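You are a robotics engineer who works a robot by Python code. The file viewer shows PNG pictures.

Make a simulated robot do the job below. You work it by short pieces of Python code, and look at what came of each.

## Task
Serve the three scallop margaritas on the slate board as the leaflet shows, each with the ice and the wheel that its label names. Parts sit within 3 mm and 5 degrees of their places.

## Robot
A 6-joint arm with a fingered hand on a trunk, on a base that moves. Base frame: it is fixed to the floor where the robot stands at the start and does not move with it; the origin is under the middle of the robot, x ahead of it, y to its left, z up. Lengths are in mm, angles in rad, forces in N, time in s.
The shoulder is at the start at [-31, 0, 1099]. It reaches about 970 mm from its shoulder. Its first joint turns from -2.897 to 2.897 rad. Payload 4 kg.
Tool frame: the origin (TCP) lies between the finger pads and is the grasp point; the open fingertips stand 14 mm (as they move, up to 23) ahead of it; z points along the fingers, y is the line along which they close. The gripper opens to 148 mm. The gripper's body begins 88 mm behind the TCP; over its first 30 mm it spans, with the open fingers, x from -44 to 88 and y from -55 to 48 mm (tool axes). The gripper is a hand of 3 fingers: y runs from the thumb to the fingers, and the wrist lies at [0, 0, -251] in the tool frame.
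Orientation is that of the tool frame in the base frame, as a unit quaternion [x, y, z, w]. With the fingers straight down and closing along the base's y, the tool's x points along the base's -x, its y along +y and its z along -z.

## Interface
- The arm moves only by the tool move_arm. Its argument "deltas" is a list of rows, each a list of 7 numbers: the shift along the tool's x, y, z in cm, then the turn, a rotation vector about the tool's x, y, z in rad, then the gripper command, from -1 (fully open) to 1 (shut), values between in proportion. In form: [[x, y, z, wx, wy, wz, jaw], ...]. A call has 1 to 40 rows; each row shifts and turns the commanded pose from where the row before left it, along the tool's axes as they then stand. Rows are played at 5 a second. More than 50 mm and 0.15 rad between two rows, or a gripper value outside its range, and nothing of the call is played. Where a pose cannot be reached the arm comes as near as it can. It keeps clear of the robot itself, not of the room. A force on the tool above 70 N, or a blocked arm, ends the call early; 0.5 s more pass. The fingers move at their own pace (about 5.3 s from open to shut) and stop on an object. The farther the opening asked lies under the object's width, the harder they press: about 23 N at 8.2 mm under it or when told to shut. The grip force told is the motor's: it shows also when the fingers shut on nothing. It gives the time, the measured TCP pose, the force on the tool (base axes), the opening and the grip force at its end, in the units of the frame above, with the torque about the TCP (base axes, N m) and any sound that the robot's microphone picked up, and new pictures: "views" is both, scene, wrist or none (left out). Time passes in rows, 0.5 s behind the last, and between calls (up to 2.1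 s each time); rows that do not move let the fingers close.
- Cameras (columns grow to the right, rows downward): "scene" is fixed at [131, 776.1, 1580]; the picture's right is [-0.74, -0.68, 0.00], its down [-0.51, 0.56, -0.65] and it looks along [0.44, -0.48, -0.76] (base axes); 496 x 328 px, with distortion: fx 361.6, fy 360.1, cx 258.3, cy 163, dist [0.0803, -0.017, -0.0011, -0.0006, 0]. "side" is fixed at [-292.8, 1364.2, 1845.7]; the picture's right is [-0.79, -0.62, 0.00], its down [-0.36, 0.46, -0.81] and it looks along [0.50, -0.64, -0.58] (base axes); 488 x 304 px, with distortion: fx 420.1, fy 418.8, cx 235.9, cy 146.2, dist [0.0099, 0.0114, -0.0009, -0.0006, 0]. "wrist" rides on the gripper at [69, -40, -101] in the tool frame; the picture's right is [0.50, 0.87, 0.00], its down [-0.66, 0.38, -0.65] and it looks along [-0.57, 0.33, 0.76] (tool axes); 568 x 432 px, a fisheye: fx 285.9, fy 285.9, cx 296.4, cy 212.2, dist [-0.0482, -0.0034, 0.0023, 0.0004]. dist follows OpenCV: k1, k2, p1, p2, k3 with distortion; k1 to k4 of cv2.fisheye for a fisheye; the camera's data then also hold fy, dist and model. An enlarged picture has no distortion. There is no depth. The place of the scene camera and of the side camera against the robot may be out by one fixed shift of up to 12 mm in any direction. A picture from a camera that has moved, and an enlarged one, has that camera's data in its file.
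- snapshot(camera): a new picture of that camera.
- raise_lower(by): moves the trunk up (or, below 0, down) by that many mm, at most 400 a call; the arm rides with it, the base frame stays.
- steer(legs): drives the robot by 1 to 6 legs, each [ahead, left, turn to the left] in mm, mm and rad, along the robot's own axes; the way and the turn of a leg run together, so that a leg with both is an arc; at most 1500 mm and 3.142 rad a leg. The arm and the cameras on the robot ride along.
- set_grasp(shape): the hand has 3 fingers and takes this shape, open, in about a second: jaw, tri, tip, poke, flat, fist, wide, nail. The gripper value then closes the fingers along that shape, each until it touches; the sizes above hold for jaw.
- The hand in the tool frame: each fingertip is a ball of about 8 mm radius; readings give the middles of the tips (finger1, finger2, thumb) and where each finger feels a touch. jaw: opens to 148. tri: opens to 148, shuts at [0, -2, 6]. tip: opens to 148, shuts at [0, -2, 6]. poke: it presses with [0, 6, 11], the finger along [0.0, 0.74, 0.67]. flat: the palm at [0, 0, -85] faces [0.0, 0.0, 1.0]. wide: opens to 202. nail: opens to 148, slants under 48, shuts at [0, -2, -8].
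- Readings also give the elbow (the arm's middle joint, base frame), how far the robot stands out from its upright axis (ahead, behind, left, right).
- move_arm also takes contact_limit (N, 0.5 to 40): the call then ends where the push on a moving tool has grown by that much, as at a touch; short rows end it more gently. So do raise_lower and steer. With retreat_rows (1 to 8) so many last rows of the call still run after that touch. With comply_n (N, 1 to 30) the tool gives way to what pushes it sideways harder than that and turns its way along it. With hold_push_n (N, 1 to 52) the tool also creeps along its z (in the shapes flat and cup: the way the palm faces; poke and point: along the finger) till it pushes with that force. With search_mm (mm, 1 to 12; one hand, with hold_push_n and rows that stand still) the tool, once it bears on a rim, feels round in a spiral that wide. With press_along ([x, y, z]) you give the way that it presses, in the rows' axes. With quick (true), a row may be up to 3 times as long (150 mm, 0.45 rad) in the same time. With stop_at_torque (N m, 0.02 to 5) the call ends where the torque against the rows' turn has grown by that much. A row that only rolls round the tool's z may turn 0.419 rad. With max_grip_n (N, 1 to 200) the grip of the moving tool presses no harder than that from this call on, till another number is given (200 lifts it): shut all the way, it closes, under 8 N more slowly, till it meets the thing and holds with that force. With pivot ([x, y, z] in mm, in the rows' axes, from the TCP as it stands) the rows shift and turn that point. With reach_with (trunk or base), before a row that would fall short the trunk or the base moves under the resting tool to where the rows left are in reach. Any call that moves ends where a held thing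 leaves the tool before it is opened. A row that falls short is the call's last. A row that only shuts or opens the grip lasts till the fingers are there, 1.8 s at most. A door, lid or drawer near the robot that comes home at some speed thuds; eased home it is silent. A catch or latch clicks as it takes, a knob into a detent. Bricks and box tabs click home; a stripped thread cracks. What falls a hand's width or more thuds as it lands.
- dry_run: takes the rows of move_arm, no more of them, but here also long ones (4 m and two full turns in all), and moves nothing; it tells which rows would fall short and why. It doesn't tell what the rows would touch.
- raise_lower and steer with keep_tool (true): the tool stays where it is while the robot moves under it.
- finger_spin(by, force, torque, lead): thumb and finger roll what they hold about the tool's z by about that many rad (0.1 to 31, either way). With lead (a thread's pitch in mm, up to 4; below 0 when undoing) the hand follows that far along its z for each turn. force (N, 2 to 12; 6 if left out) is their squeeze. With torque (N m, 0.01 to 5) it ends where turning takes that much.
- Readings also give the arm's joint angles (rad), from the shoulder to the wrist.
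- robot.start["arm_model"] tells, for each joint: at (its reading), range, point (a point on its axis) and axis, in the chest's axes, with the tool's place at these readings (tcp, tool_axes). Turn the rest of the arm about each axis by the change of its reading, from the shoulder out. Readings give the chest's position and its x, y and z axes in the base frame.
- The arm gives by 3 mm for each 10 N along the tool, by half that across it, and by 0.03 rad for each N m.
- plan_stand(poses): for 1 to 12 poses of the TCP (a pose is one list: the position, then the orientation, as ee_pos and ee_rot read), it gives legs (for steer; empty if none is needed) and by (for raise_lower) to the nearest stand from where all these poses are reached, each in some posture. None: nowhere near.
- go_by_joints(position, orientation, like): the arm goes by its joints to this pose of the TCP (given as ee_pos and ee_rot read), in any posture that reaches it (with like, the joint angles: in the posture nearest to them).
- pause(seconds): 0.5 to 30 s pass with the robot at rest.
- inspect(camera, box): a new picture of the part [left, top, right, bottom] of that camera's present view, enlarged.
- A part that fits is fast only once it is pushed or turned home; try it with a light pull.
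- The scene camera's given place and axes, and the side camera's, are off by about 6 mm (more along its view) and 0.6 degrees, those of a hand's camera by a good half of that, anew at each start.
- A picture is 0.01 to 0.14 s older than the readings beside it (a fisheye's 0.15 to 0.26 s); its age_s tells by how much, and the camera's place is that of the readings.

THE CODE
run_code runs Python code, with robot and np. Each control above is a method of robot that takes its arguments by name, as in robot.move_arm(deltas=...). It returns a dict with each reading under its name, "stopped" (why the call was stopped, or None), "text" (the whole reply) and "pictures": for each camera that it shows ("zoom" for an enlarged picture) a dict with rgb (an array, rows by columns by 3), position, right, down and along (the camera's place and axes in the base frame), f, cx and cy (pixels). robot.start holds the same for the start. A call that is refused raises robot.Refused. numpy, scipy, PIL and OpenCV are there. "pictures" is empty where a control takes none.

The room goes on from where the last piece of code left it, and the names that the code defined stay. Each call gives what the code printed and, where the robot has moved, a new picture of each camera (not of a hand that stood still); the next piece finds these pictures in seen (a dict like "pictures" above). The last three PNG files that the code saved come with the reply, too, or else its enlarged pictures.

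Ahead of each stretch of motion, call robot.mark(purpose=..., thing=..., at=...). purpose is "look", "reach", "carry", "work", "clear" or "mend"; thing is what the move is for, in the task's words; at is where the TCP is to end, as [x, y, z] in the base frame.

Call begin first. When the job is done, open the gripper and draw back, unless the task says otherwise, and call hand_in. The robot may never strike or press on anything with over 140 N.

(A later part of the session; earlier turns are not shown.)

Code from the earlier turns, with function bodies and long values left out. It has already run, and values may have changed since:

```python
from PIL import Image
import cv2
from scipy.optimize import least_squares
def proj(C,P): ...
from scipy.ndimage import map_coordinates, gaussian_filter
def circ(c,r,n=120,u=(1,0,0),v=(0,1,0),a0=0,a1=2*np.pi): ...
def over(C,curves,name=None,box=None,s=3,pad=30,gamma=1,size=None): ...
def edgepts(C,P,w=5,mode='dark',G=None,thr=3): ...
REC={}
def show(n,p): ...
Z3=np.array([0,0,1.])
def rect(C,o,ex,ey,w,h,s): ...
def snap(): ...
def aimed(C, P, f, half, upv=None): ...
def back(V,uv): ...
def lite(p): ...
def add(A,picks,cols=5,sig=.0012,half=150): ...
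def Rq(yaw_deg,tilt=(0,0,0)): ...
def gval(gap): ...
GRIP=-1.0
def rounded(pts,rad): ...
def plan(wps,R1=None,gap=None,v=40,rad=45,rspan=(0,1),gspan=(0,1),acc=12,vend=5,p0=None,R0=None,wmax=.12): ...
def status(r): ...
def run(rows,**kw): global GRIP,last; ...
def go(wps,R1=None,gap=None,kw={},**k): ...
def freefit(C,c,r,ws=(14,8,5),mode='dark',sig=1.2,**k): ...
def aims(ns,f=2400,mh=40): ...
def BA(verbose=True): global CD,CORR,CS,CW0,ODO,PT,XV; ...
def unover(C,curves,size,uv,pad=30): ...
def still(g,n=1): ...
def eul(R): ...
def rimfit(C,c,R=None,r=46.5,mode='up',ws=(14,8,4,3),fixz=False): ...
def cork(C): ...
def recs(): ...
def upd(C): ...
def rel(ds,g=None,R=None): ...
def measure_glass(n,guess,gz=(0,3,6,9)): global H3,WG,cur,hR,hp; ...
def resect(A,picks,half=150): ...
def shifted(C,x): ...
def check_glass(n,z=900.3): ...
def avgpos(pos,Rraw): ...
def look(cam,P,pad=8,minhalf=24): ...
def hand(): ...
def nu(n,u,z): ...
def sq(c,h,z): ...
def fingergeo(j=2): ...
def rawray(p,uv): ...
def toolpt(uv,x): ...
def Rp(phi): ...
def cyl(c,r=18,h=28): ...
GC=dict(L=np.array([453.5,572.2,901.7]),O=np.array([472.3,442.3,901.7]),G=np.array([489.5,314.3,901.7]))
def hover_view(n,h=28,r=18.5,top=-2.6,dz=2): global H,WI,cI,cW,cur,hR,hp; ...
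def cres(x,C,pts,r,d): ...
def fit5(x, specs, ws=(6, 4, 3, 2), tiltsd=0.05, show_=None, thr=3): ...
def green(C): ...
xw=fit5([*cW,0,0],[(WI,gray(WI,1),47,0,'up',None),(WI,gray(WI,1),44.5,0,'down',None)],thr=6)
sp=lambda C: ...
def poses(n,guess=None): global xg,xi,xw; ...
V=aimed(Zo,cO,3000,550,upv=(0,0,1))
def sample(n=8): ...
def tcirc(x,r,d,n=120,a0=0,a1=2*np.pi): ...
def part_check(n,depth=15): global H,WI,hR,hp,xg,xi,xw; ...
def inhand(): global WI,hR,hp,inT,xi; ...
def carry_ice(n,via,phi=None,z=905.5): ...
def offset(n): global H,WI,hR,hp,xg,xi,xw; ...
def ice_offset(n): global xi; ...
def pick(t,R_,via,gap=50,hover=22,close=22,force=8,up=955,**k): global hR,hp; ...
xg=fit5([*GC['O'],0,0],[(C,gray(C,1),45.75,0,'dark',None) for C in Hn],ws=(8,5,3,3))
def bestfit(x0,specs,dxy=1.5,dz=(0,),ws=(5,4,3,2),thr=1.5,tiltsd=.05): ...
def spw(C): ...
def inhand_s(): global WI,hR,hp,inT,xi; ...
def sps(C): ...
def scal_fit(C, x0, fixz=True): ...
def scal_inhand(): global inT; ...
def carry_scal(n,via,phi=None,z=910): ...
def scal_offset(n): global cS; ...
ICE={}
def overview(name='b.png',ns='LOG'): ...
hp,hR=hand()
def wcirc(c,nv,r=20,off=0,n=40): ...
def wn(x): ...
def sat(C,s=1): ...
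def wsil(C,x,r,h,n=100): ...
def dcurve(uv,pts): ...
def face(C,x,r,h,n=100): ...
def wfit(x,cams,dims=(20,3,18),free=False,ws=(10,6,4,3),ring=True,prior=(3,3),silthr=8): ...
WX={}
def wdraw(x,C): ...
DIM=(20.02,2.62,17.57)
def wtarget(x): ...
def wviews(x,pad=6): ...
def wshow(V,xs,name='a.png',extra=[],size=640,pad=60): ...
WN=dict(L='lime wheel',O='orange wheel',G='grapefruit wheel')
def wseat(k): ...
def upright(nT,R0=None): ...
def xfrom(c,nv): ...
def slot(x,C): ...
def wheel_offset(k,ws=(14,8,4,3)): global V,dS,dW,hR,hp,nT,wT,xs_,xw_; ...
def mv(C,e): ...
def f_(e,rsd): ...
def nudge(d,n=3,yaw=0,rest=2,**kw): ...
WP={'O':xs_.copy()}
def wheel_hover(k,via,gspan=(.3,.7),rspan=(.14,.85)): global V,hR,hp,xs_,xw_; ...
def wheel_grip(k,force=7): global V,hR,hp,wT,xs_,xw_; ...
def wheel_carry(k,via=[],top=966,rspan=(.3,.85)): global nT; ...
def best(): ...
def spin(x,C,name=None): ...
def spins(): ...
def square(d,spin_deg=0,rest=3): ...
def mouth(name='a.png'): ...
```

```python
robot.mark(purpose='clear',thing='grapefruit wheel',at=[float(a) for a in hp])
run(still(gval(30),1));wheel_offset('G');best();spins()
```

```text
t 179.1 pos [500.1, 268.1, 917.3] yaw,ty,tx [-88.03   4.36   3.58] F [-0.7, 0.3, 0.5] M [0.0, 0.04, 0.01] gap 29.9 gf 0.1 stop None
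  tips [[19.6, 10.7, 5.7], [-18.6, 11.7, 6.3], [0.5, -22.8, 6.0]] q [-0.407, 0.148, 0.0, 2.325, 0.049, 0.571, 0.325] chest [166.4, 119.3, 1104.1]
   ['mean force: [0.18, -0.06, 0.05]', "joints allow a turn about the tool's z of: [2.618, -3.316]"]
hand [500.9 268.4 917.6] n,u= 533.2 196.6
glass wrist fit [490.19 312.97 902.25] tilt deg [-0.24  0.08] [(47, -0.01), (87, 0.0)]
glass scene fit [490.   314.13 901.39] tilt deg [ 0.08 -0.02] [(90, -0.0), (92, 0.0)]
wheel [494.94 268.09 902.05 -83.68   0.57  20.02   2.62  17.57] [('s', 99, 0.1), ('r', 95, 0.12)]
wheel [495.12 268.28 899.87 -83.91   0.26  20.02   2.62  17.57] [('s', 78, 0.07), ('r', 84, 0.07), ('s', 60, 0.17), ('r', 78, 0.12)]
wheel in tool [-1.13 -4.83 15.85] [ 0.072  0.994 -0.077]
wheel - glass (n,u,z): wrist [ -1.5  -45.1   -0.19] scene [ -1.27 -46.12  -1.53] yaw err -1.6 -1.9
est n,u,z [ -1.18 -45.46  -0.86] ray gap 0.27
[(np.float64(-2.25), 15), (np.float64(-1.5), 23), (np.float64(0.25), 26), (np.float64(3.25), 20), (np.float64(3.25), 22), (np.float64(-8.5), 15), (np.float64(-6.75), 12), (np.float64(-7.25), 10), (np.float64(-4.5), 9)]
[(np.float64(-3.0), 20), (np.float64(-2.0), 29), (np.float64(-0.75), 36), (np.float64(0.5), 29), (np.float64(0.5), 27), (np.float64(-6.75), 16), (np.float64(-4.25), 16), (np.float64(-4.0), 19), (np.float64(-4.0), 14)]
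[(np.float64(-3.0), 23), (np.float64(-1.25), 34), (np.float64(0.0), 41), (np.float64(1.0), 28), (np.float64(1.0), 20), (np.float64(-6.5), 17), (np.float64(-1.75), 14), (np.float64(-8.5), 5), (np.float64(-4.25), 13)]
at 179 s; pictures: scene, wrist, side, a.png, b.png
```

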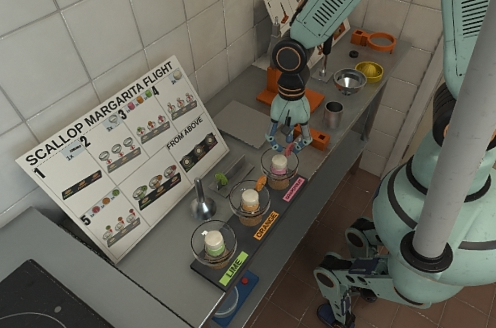

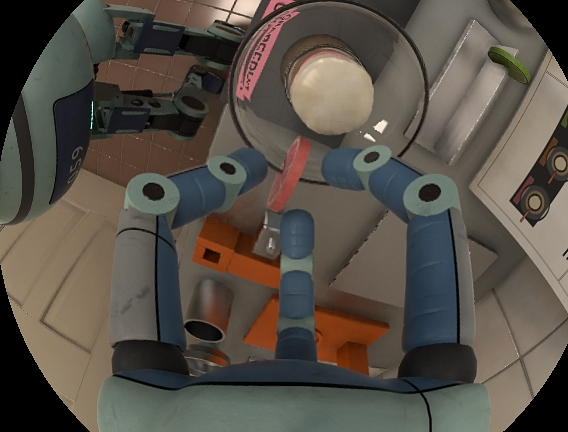

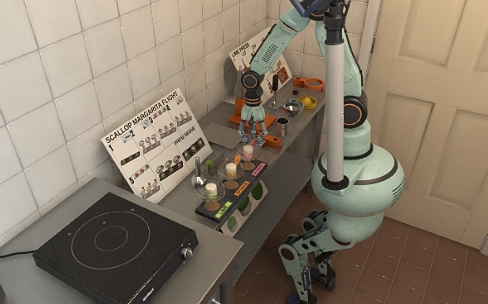

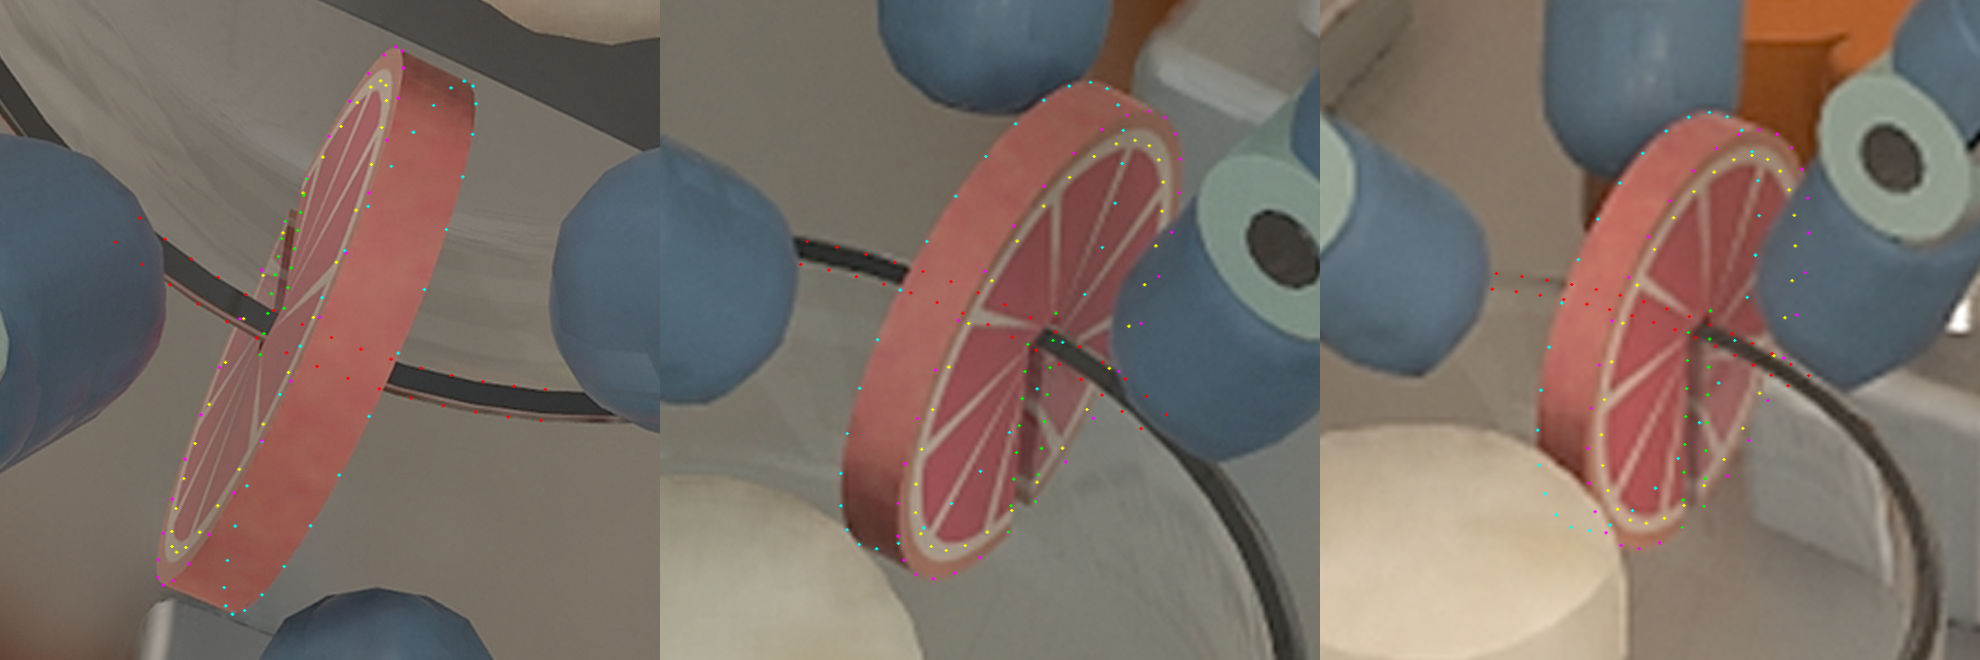

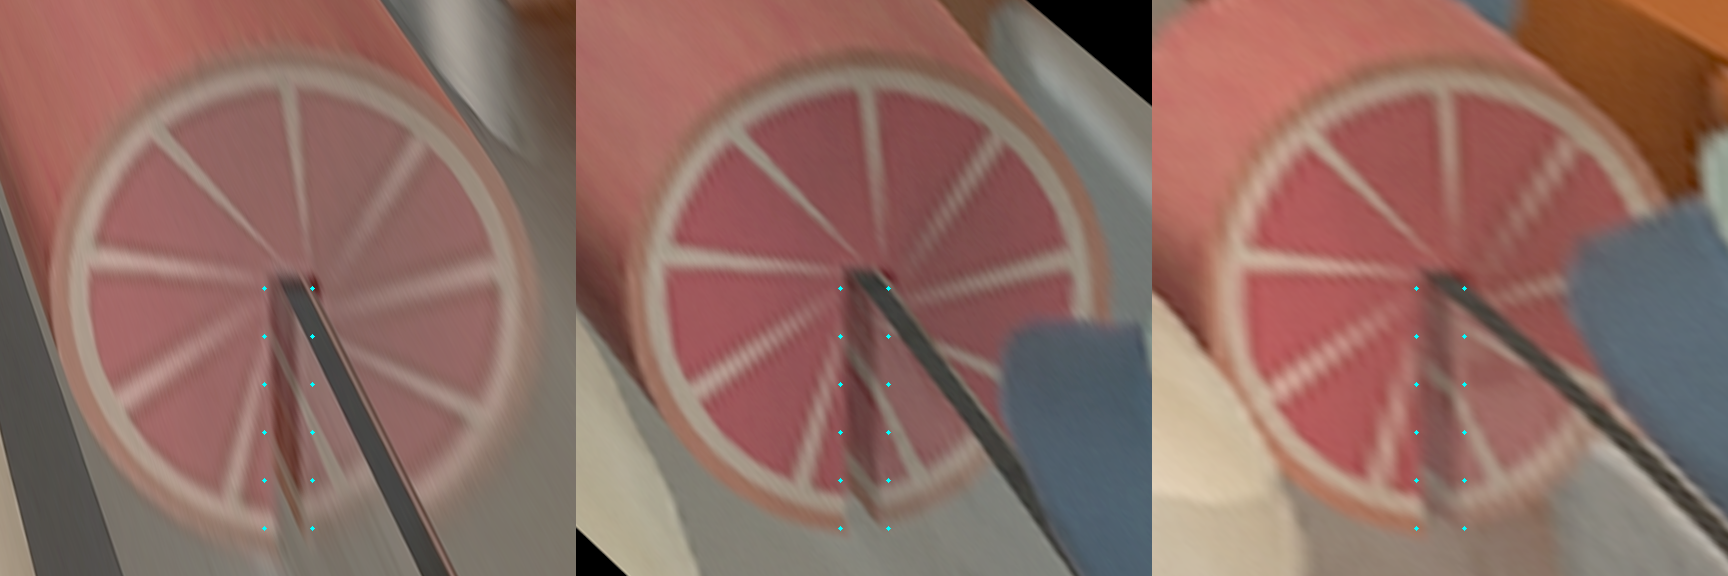

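```python
WP['G']=xs_.copy()
print({k:np.round(v,1) for k,v in REC.items()},{k:np.round(v,1) for k,v in ICE.items()})
sh=xw[:3]-xg[:3]
Cw=look('wrist',circ(np.r_[GC['G'][:2],870],36),pad=6)
ims=[over(Cw,[circ(REC['G']+sh,29,24),circ(ICE['G'][:3]+sh,18.5,24)],size=900,pad=70,gamma=.7)]
C=look('scene',np.vstack([circ(REC['G'],34)]),pad=3,minhalf=12);ims.append(over(C,[circ(REC['G'],29,24)],size=900,pad=30,gamma=.7))
Image.fromarray(np.hstack(ims)).save('a.png')
ims=[]
for c in ('scene','side'):
    C=look(c,np.vstack([circ(np.r_[GC['G'][:2],z],26) for z in (855,905)]),pad=3,minhalf=12);ims.append(over(C,[circ(ICE['G'][:3],18.5,24),circ(np.r_[GC['G'][:2],ICE['G'][2]],18.5,24)],size=900,pad=50,gamma=.7))
Image.fromarray(np.hstack(ims)).save('b.png')
```

```text
{'L': array([453.5, 571.7, 818.3]), 'O': array([471.4, 442.6, 818.3]), 'G': array([489.3, 313.6, 818.3])} {'L': array([453.2, 571.4, 883.4]), 'O': array([471.6, 441. , 883.4]), 'G': array([491.4, 315.2, 883.4])}
at 179 s; pictures: a.png, b.png
```

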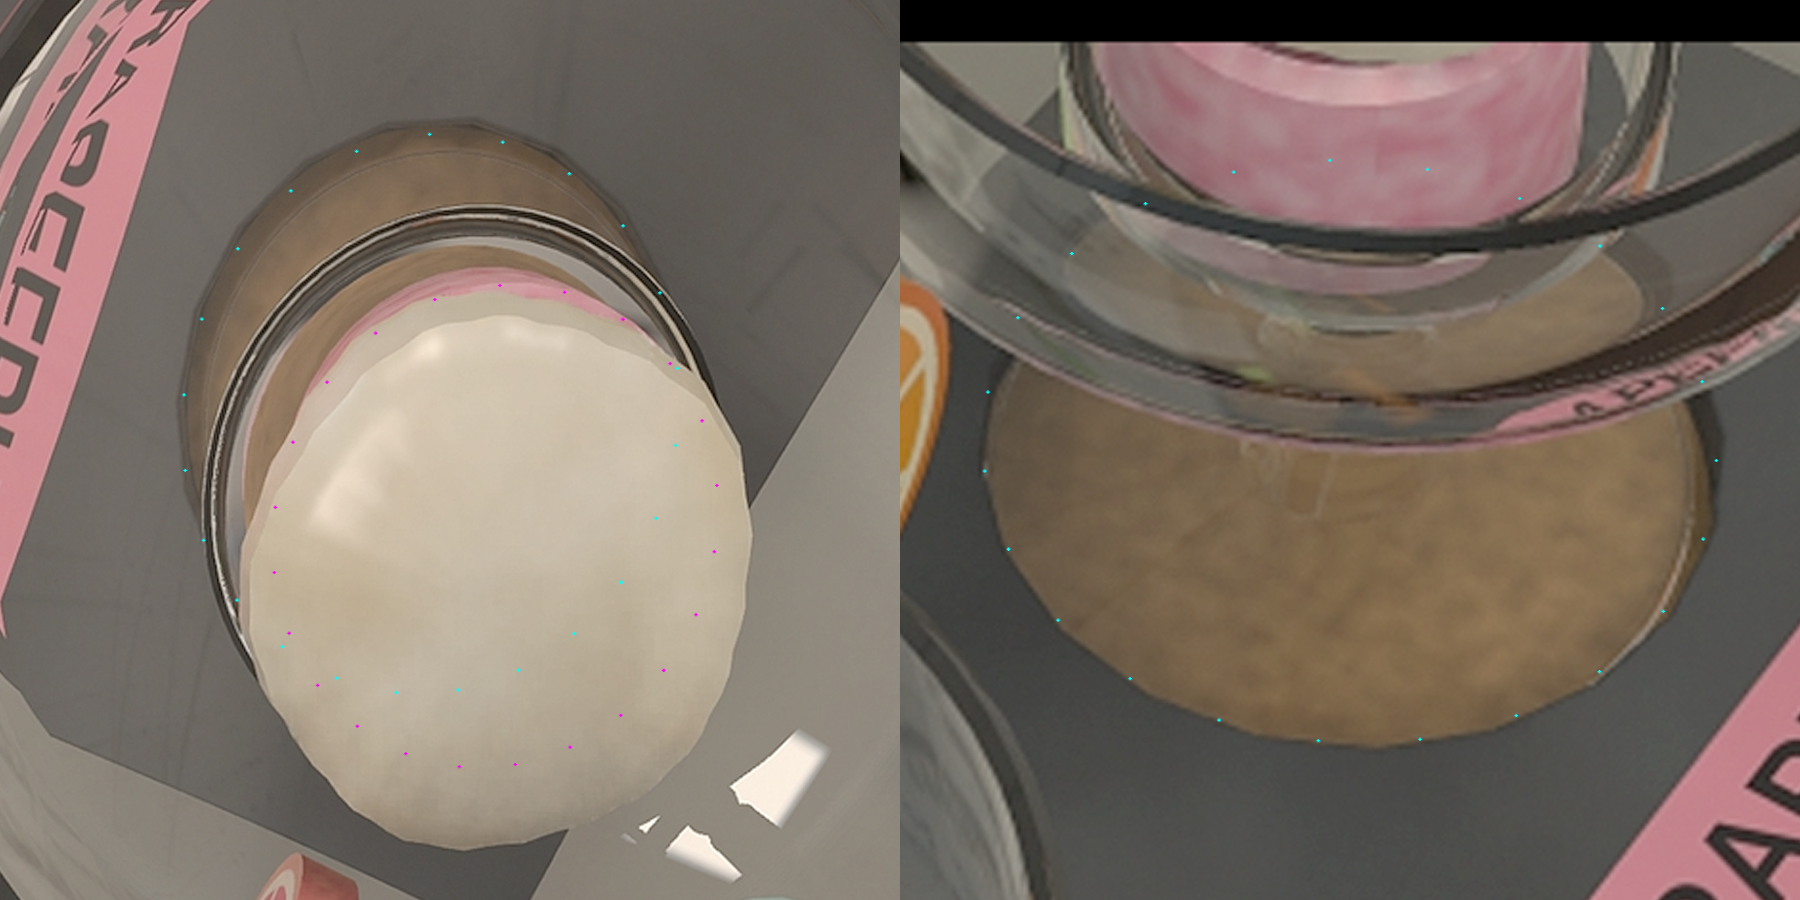

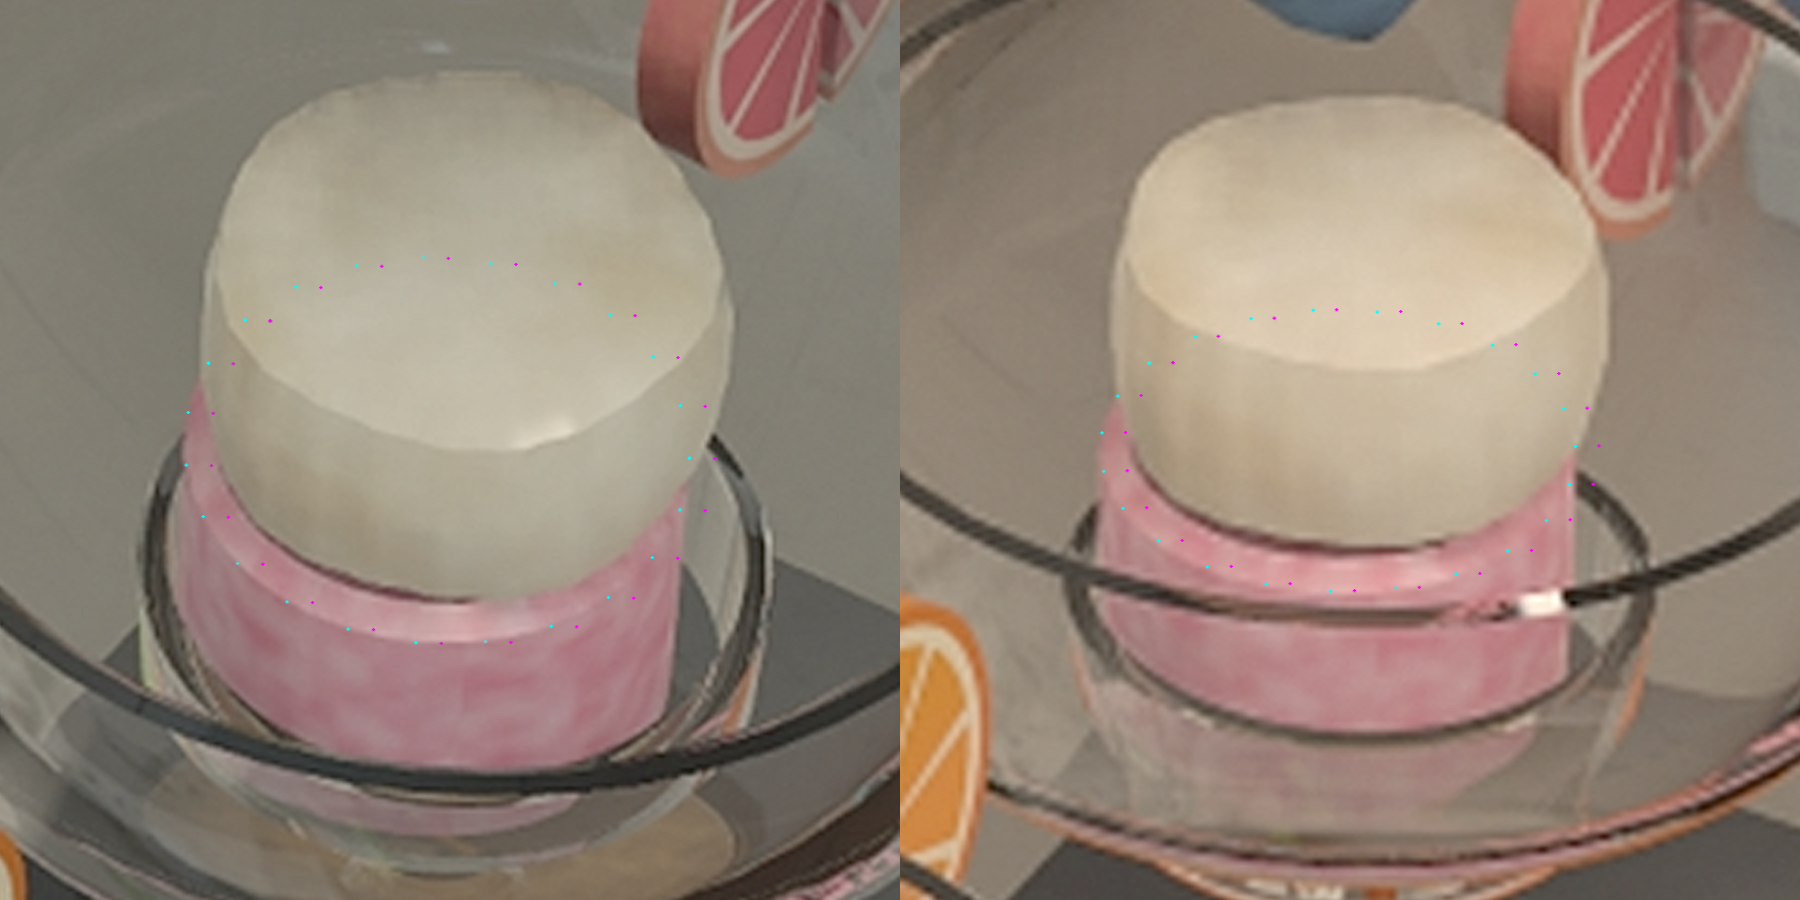

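```python
def multi(cam,P,o,ex,ey,w,h,s,n=6,minhalf=14):
    acc=0
    for i in range(n):
        C=look(cam,P,pad=2+i,minhalf=minhalf+i);acc=acc+rect(C,o,ex,ey,w,h,s).astype(float)
    return acc/n,C
ims=[]
for c in ('scene','side'):
    Cp=look(c,circ(REC['G'],34))['position'];v=REC['G']-Cp;v[2]=0;v/=np.linalg.norm(v);ex=np.cross(v,Z3)
    im,C=multi(c,circ(REC['G'],36),REC['G']-36*ex+36*v,ex,-v,72,72,12.5)
    im=np.clip((im-35)*2.3,0,255).astype(np.uint8)
    for a in np.radians(np.arange(0,360,15)): cv2.circle(im,(int(450+29.05*12.5*np.cos(a)),int(450+29.05*12.5*np.sin(a))),1,(0,255,255),-1)
    ims.append(im);print(c,ex.round(3),np.degrees(np.arctan2(Cp[2]-818,np.linalg.norm((Cp-REC['G'])[:2]))).round(1))
Image.fromarray(np.hstack(ims)).save('a.png')
```

```text
scene [-0.801 -0.599  0.   ] 52.4
side [-0.805 -0.593  0.   ] 38.2
at 179 s; pictures: a.png
```

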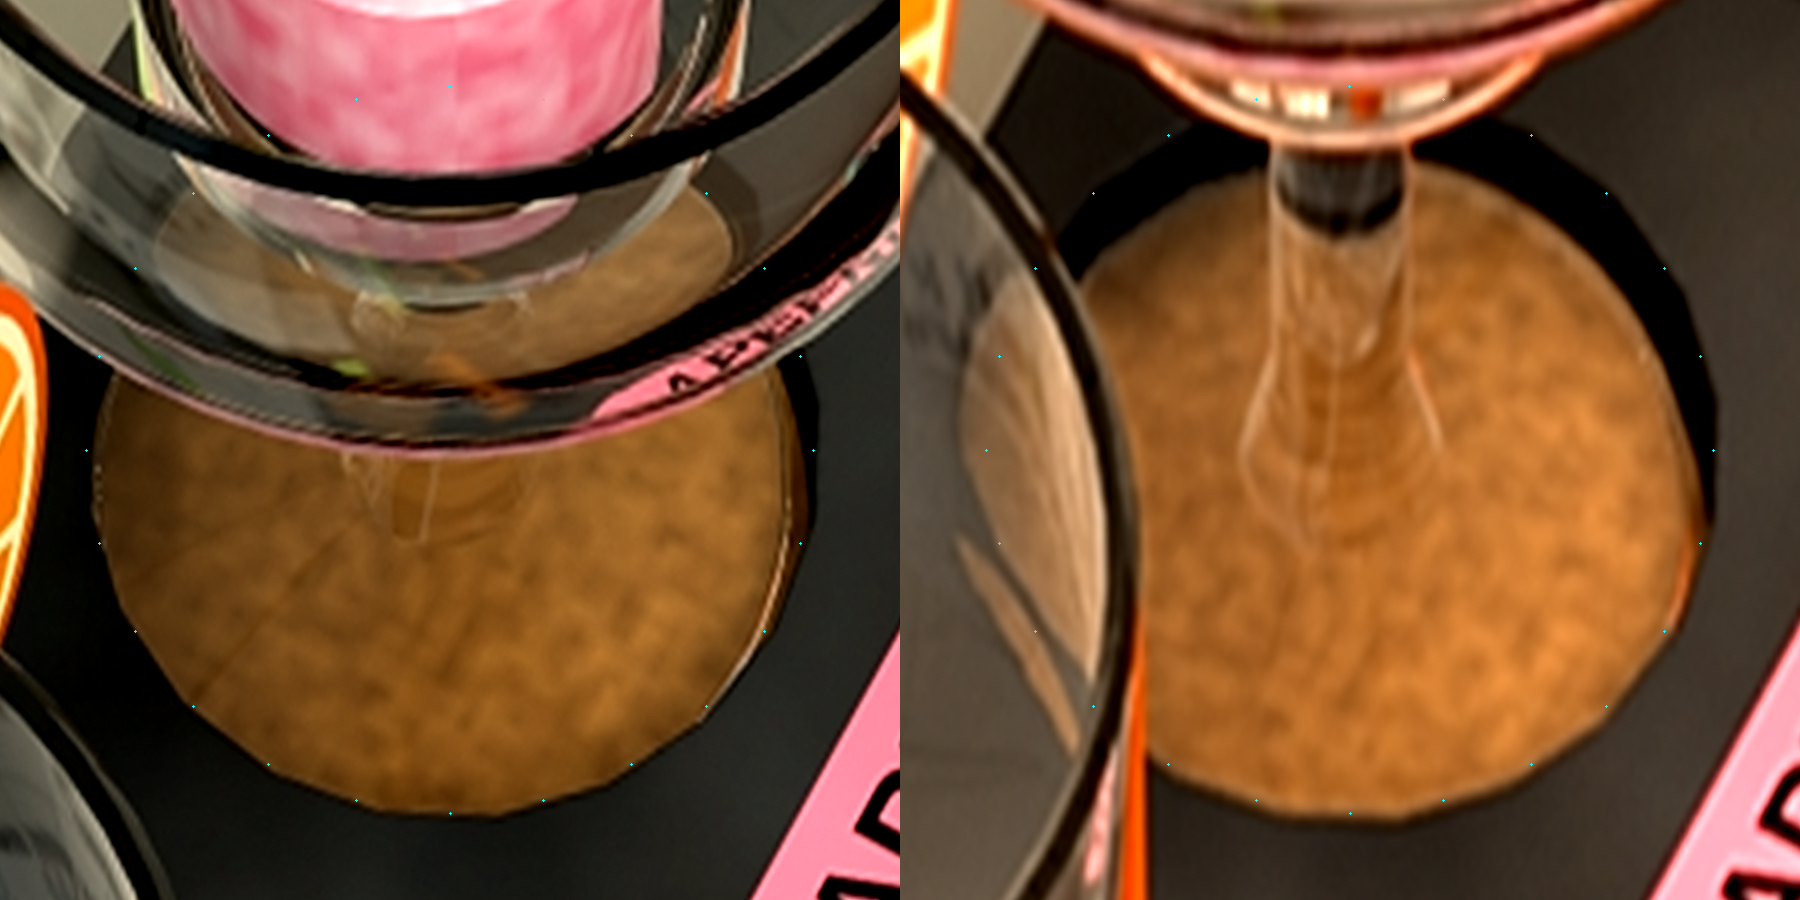

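```python
WX['L'][:3]=[594.75,420.85,840.1]
def wheel_hover(k,via,gspan=(.3,.7),rspan=(.14,.85)):
    global hp,hR,V,xw_,xs_
    t=wtarget(WX[k]);robot.mark(purpose='reach',thing=WN[k],at=[float(a) for a in t])
    rows,_=plan(via+[t+[0,0,100],t+[0,0,21]],Rq(7.2),gap=None,rad=[25]*len(via)+[50],rspan=rspan,gspan=gspan,v=35,acc=7,vend=3,p0=hp,R0=hR,wmax=.135)
    run(rows+still(GRIP,2));snap();hp,hR=hand();print('err',(hp-t).round(1),eul(hR))
    V=wviews(WX[k]);xw_=wfit(WX[k],[V['wrist']],DIM,ws=(12,8,4,3),prior=(.3,.3));wshow(V,[xw_,WX[k],WX[k]]);print('wheel in tool',hR.inv().apply(xw_[:3]-hp).round(2),hR.inv().apply(WX[k][:3]-hp).round(2))
wheel_hover('L',[[hp[0],hp[1],966]],rspan=(.11,.72))
```

```text
t 183.6 pos [592.3, 423.7, 878.5] yaw,ty,tx [ 7.    0.23 -0.01] F [0.0, -0.3, 1.0] M [-0.02, 0.03, 0.01] gap 30.7 gf 0.1 stop None
  tips [[19.6, 10.7, 5.7], [-18.6, 11.7, 6.3], [0.5, -22.8, 6.0]] q [-0.663, 0.524, 0.0, 1.822, -0.148, 0.682, -0.918] chest [166.4, 119.3, 1104.2]
   ['mean force: [-0.36, 0.07, 0.13]', "joints allow a turn about the tool's z of: [3.84, -2.094]"]
err [-2.5 -0.5 19.7] [ 6.95  0.13 -0.09]
wheel [593.65 418.93 843.11   6.59  -1.25  20.02   2.62  17.57] [('s', 47, 0.08), ('r', 71, 0.12)]
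wheel in tool [-1.29 -4.54 35.34] [-2.62 -2.76 38.34]
at 184 s; pictures: scene, wrist, side, a.png
```

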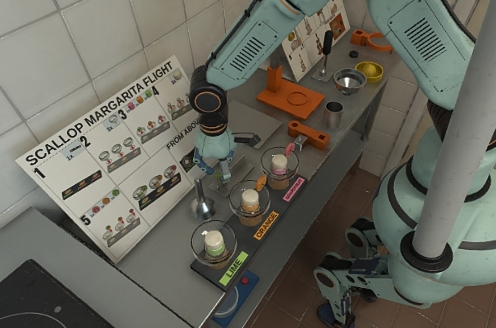

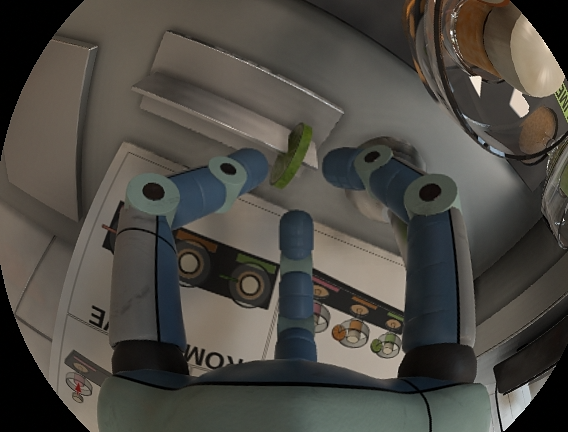

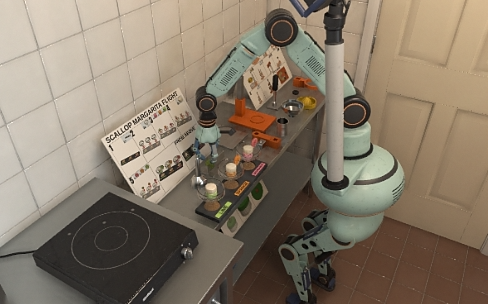

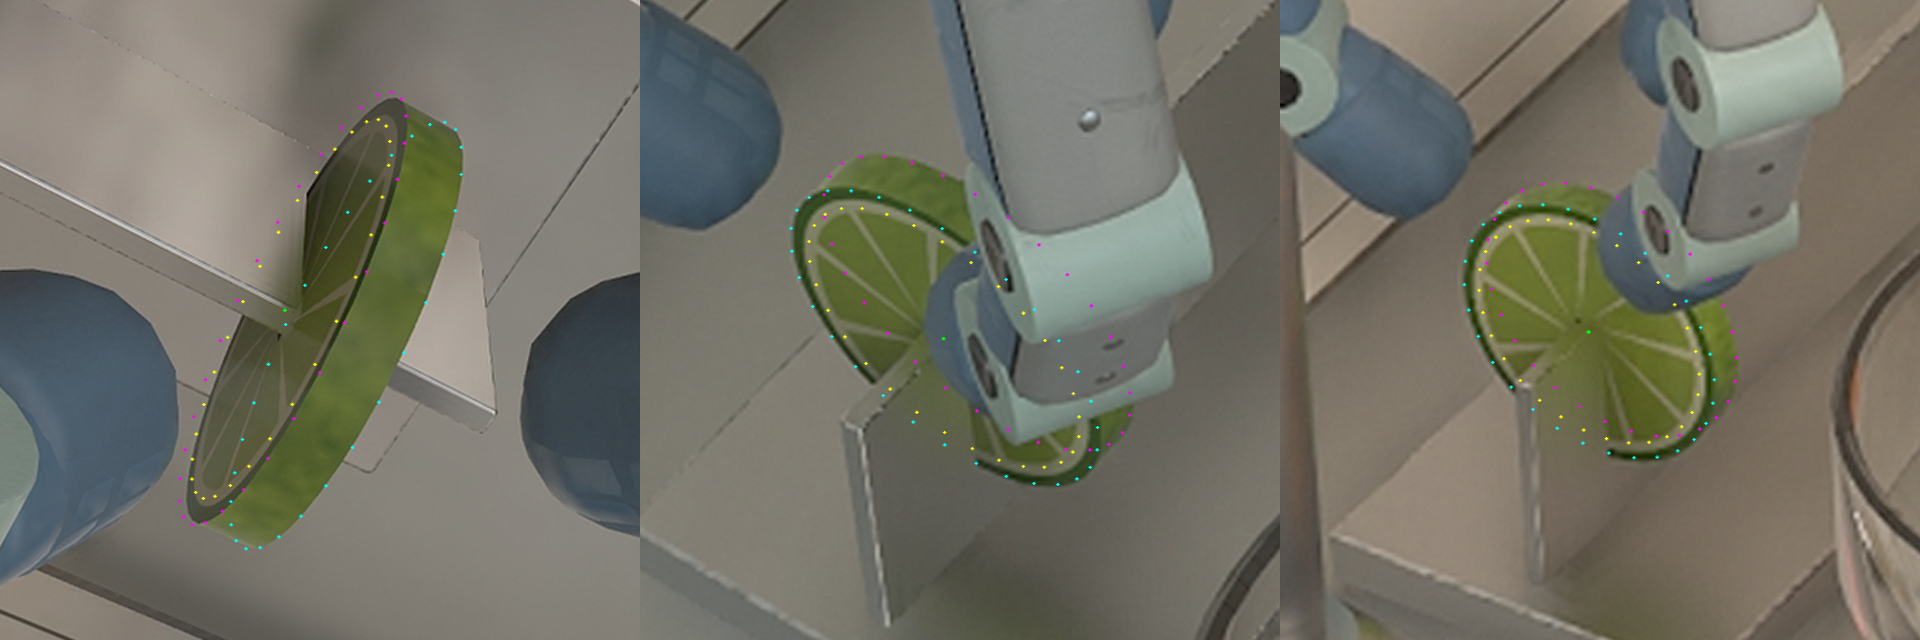

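```python
def ridgepts(C,P,w,G,thr,d):
    uv=proj(C,P);t=np.gradient(uv,axis=0);t/=np.linalg.norm(t,axis=1,keepdims=True);n=np.c_[t[:,1],-t[:,0]]
    k=max(6,int(round(d*4)));ss=np.arange(-w*4-k,w*4+k+.1)/4;Q=uv[:,None]+ss[None,:,None]*n[:,None];v=map_coordinates(G,[Q[...,1],Q[...,0]],order=1)
    sc=np.minimum(v[:,k:-k]-v[:,:-2*k],v[:,k:-k]-v[:,2*k:]);j=sc.argmax(1);m=(sc.max(1)>thr)&(j>0)&(j<sc.shape[1]-1)
    return (uv+ss[k:-k][j][:,None]*n)[m]
def wfit(x,cams,dims=(20,3,18),free=False,ws=(10,6,4,3),ring=True,prior=(3,3),silthr=7):
    x=np.r_[x[:5],dims].astype(float);x0=x.copy();GS=[(C,cv2.GaussianBlur(C['rgb'][...,2].astype(float),(0,0),.8)) for C in cams]
    for w in ws:
        ob=[]
        for C,G in GS:
            mm=np.linalg.norm(C['position']-x[:3])/C['f'];ww=max(2,w*.2/mm)
            ob.append((C,'s',edgepts(C,wsil(C,x,x[5],x[6]),ww,'up',G,silthr),mm))
            if ring: ob.append((C,'r',ridgepts(C,face(C,x,x[7],x[6]),ww,G,5,.9/mm),mm))
        def res(y,o): return dcurve(proj(o[0],wsil(o[0],y,y[5],y[6]) if o[1]=='s' else face(o[0],y,y[7],y[6])),o[2])*o[3] if len(o[2]) else np.zeros(0)
        s=least_squares(lambda y:np.r_[np.concatenate([res(y,o) for o in ob]),(y[3:5]-x0[3:5])/np.array(prior)*.2,(y[5:]-x0[5:])*(.05 if free else 200),(y[:3]-x0[:3])*.02],x,loss='soft_l1',f_scale=.1,x_scale=1.);x=s.x
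    print('wheel',x.round(2),[(o[1],len(o[2]),round(float(np.median(abs(res(x,o)))),2) if len(o[2]) else 0) for o in ob]);return x
DIM=(19.95,2.55,17.6)
xw_=wfit(WX['L'],[V['wrist']],DIM,ws=(10,6,4,3),prior=(.3,.3));xs_=wfit(WX['L'],[V['scene'],V['side']],DIM,ws=(6,4,3));wshow(V,[xw_,xs_,xs_]);print('wheel in tool',hR.inv().apply(xw_[:3]-hp).round(2),hR.inv().apply(WX['L'][:3]-hp).round(2))
```

```text
wheel [594.26 419.82 841.6    7.03  -0.16  19.95   2.55  17.6 ] [('s', 93, 0.05), ('r', 59, 0.12)]
wheel [595.26 420.31 839.05   7.1    0.12  19.95   2.55  17.6 ] [('s', 66, 0.05), ('r', 68, 0.06), ('s', 80, 0.1), ('r', 75, 0.1)]
wheel in tool [-2.01 -3.72 36.84] [-2.62 -2.76 38.34]
at 184 s; pictures: a.png
```

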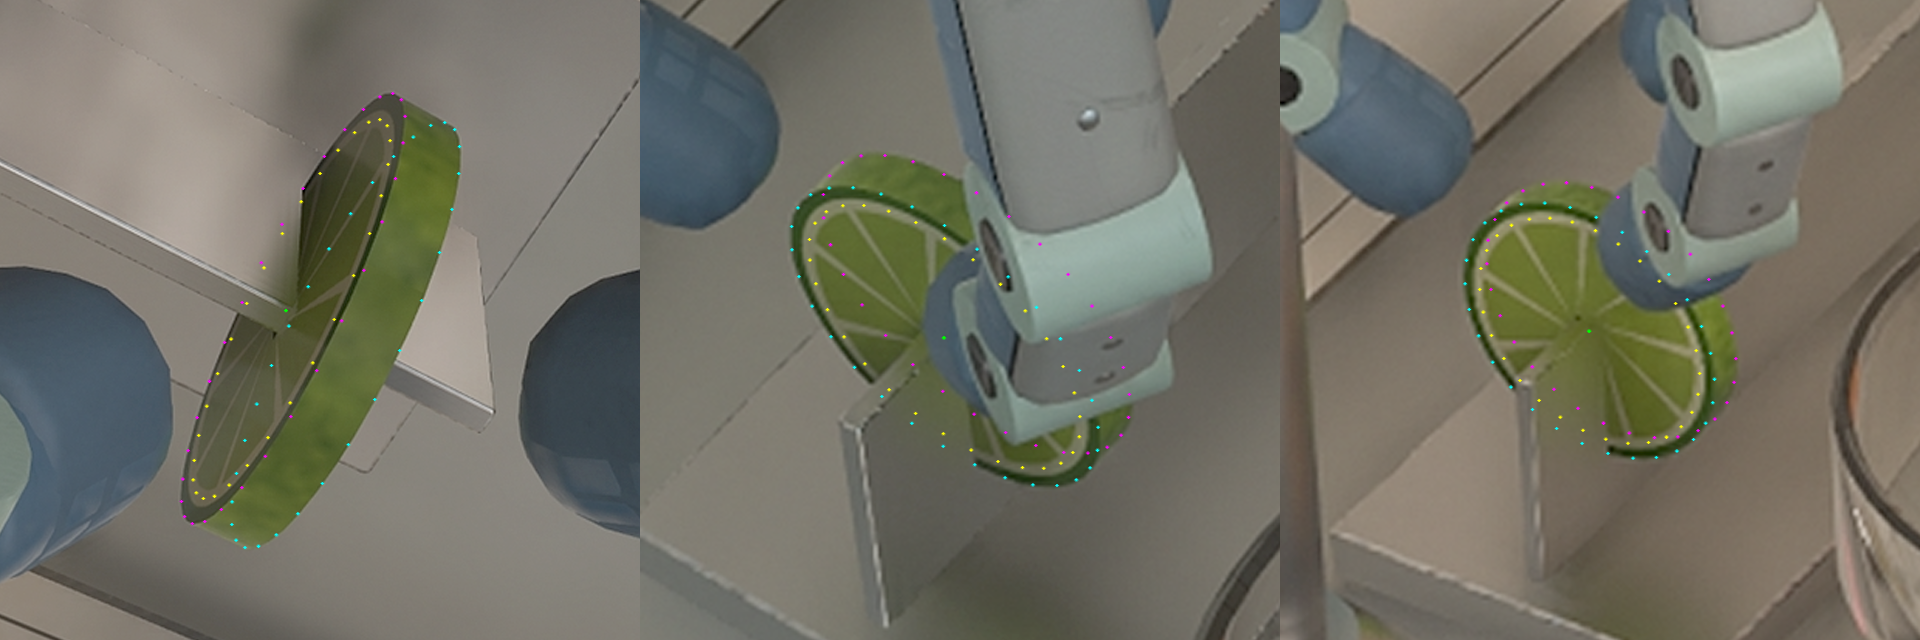

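```python
k='L';d=hR.apply([-1.5,0,20.0])
rows,_=plan([hp+[d[0],d[1],d[2]*.4],hp+d],None,v=10,acc=7,vend=3,rad=4,p0=hp,R0=hR)
run(rows+still(gval(0),2),max_grip_n=7);snap();hp,hR=hand();show('hand',hp)
V=wviews(WX[k]);xw_=wfit(WX[k],[V['wrist']],DIM,ws=(12,8,4,3),prior=(3,3));xs_=wfit(WX[k],[V['scene'],V['side']],DIM,ws=(12,8,4,3),prior=(3,3))
wshow(V,[xw_,xs_,xs_]);wT=hR.inv().apply(xw_[:3]-hp);print('wheel in tool',wT.round(2),hR.inv().apply(wn(xw_)).round(3))
```

```text
t 186.4 pos [594.7, 423.2, 858.8] yaw,ty,tx [ 7.    0.23 -0.01] F [0.2, 0.1, -0.1] M [-0.01, 0.01, 0.02] gap 5.2 gf 7.0 stop None
  tips [[7.0, 4.9, 4.5], [-6.0, 3.9, 5.6], [-0.6, -12.1, 6.6]] q [-0.658, 0.565, 0.0, 1.817, -0.154, 0.646, -0.916] chest [166.4, 119.3, 1104.1]
   ['mean force: [0.4, 0.19, 0.11]', 'touch: [-, [-3.9, 1.0, 6.0], [0.6, -5.7, 6.3]]', "joints allow a turn about the tool's z of: [3.84, -2.094]"]
hand [595.2 423.8 858.9] n,u= 648.1 337.4
wheel [594.77 419.66 843.69   6.1    1.78  19.95   2.55  17.6 ] [('s', 67, 0.09), ('r', 32, 0.23)]
wheel [595.21 420.38 839.71   6.     1.98  19.95   2.55  17.6 ] [('s', 46, 0.11), ('r', 23, 0.05), ('s', 55, 0.11), ('r', 42, 0.09)]
wheel in tool [ 0.86 -4.04 15.2 ] [-0.015  0.999 -0.032]
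at 186 s; pictures: scene, wrist, side, a.png
```

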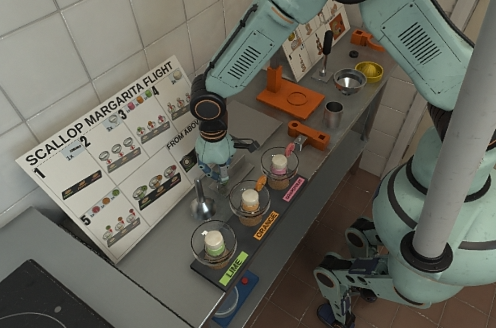

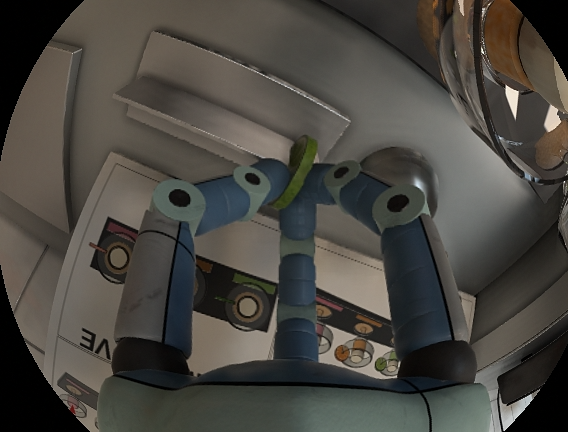

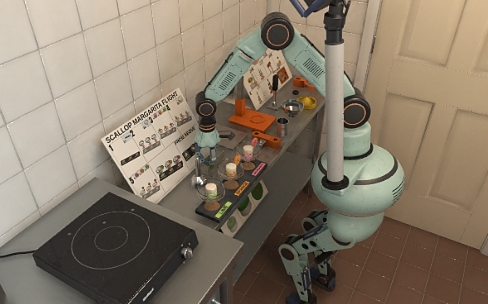

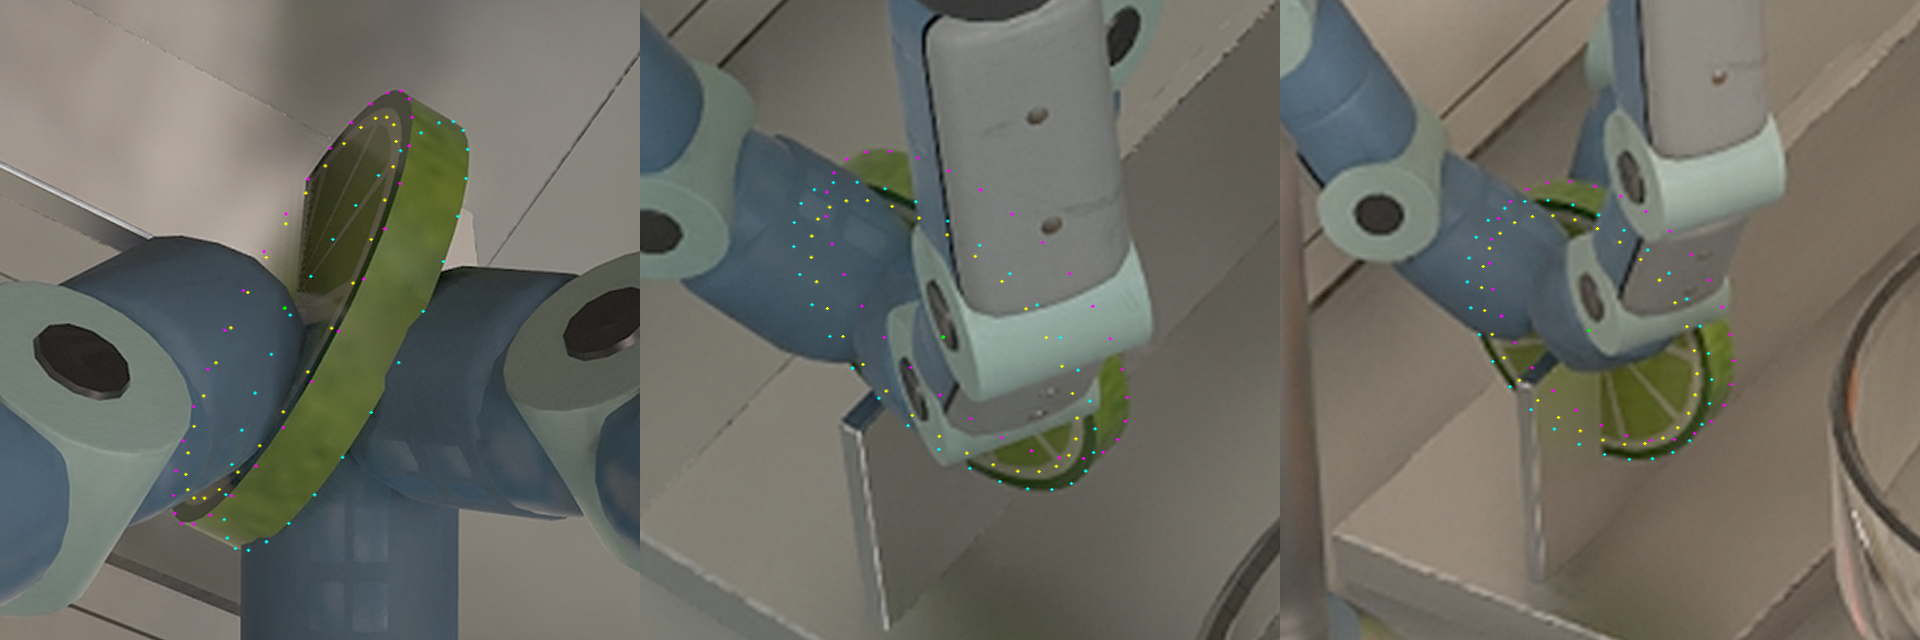

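```python
wT=np.array([-.3,-3.4,17.2]);DIM=(20.02,2.6,17.6)
wheel_carry('L',top=972);wheel_offset('L',ws=(20,12,8,4,3));best();spins()
```

```text
R [-81.14   1.92  -0.28]
t 191.5 pos [461.0, 527.4, 943.3] yaw,ty,tx [-81.07   1.93  -0.31] F [-0.1, -0.7, -0.7] M [-0.01, 0.01, 0.01] gap 5.2 gf 7.2 stop None
  tips [[6.9, 4.1, 5.2], [-7.0, 3.9, 6.5], [0.5, -13.6, 5.5]] q [-1.009, 0.429, 0.0, 1.824, -0.14, 0.833, 0.948] chest [166.4, 119.3, 1104.2]
   ['mean force: [-0.24, 0.07, -0.21]', 'touch: [[4.1, -0.4, 5.0], [-4.9, -0.2, 5.5], [0.2, -6.9, 6.7]]', "joints allow a turn about the tool's z of: [1.92, -3.84]"]
hand [461.2 527.2 943.4] n,u= 529.6 458.4
glass wrist fit [453.06 571.72 901.66] tilt deg [0.14 0.26] [(72, -0.03), (93, 0.04)]
glass scene fit [452.74 573.61 901.24] tilt deg [-0.   -0.13] [(85, -0.07), (100, 0.0)]
wheel [456.17 527.19 928.97 -83.79   1.81  20.02   2.6   17.6 ] [('s', 61, 0.12), ('r', 51, 0.08)]
wheel [456.98 527.44 925.9  -84.27   1.6   20.02   2.6   17.6 ] [('s', 67, 0.06), ('r', 47, 0.05), ('s', 68, 0.09), ('r', 55, 0.09)]
wheel in tool [ 0.78 -4.42 14.58] [-0.046  0.997 -0.066]
wheel - glass (n,u,z): wrist [ -3.07 -44.54  27.31] scene [ -2.19 -46.32  24.66] yaw err -1.7 -2.2
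est n,u,z [ -2.43 -45.28  25.98] ray gap 0.3
[(np.float64(10.5), 2), (np.float64(-0.5), 14), (np.float64(-1.25), 21), (np.float64(-1.25), 20), (np.float64(-1.25), 20), (np.float64(-5.25), 20), (np.float64(-12.0), 1), (np.float64(1.25), 0), (np.float64(9.5), 0)]
[(np.float64(4.75), 1), (np.float64(-0.75), 14), (np.float64(-0.25), 20), (np.float64(-0.25), 18), (np.float64(-1.25), 19), (np.float64(-10.5), 7), (np.float64(0.25), 5), (np.float64(-10.25), 5), (np.float64(12.0), 4)]
[(np.float64(12.0), 1), (np.float64(-2.0), 16), (np.float64(-1.75), 20), (np.float64(-1.5), 17), (np.float64(-0.75), 20), (np.float64(-2.25), 24), (np.float64(-0.75), 1), (np.float64(3.5), 5), (np.float64(4.75), 4)]
at 192 s; pictures: scene, wrist, side, a.png, b.png
```

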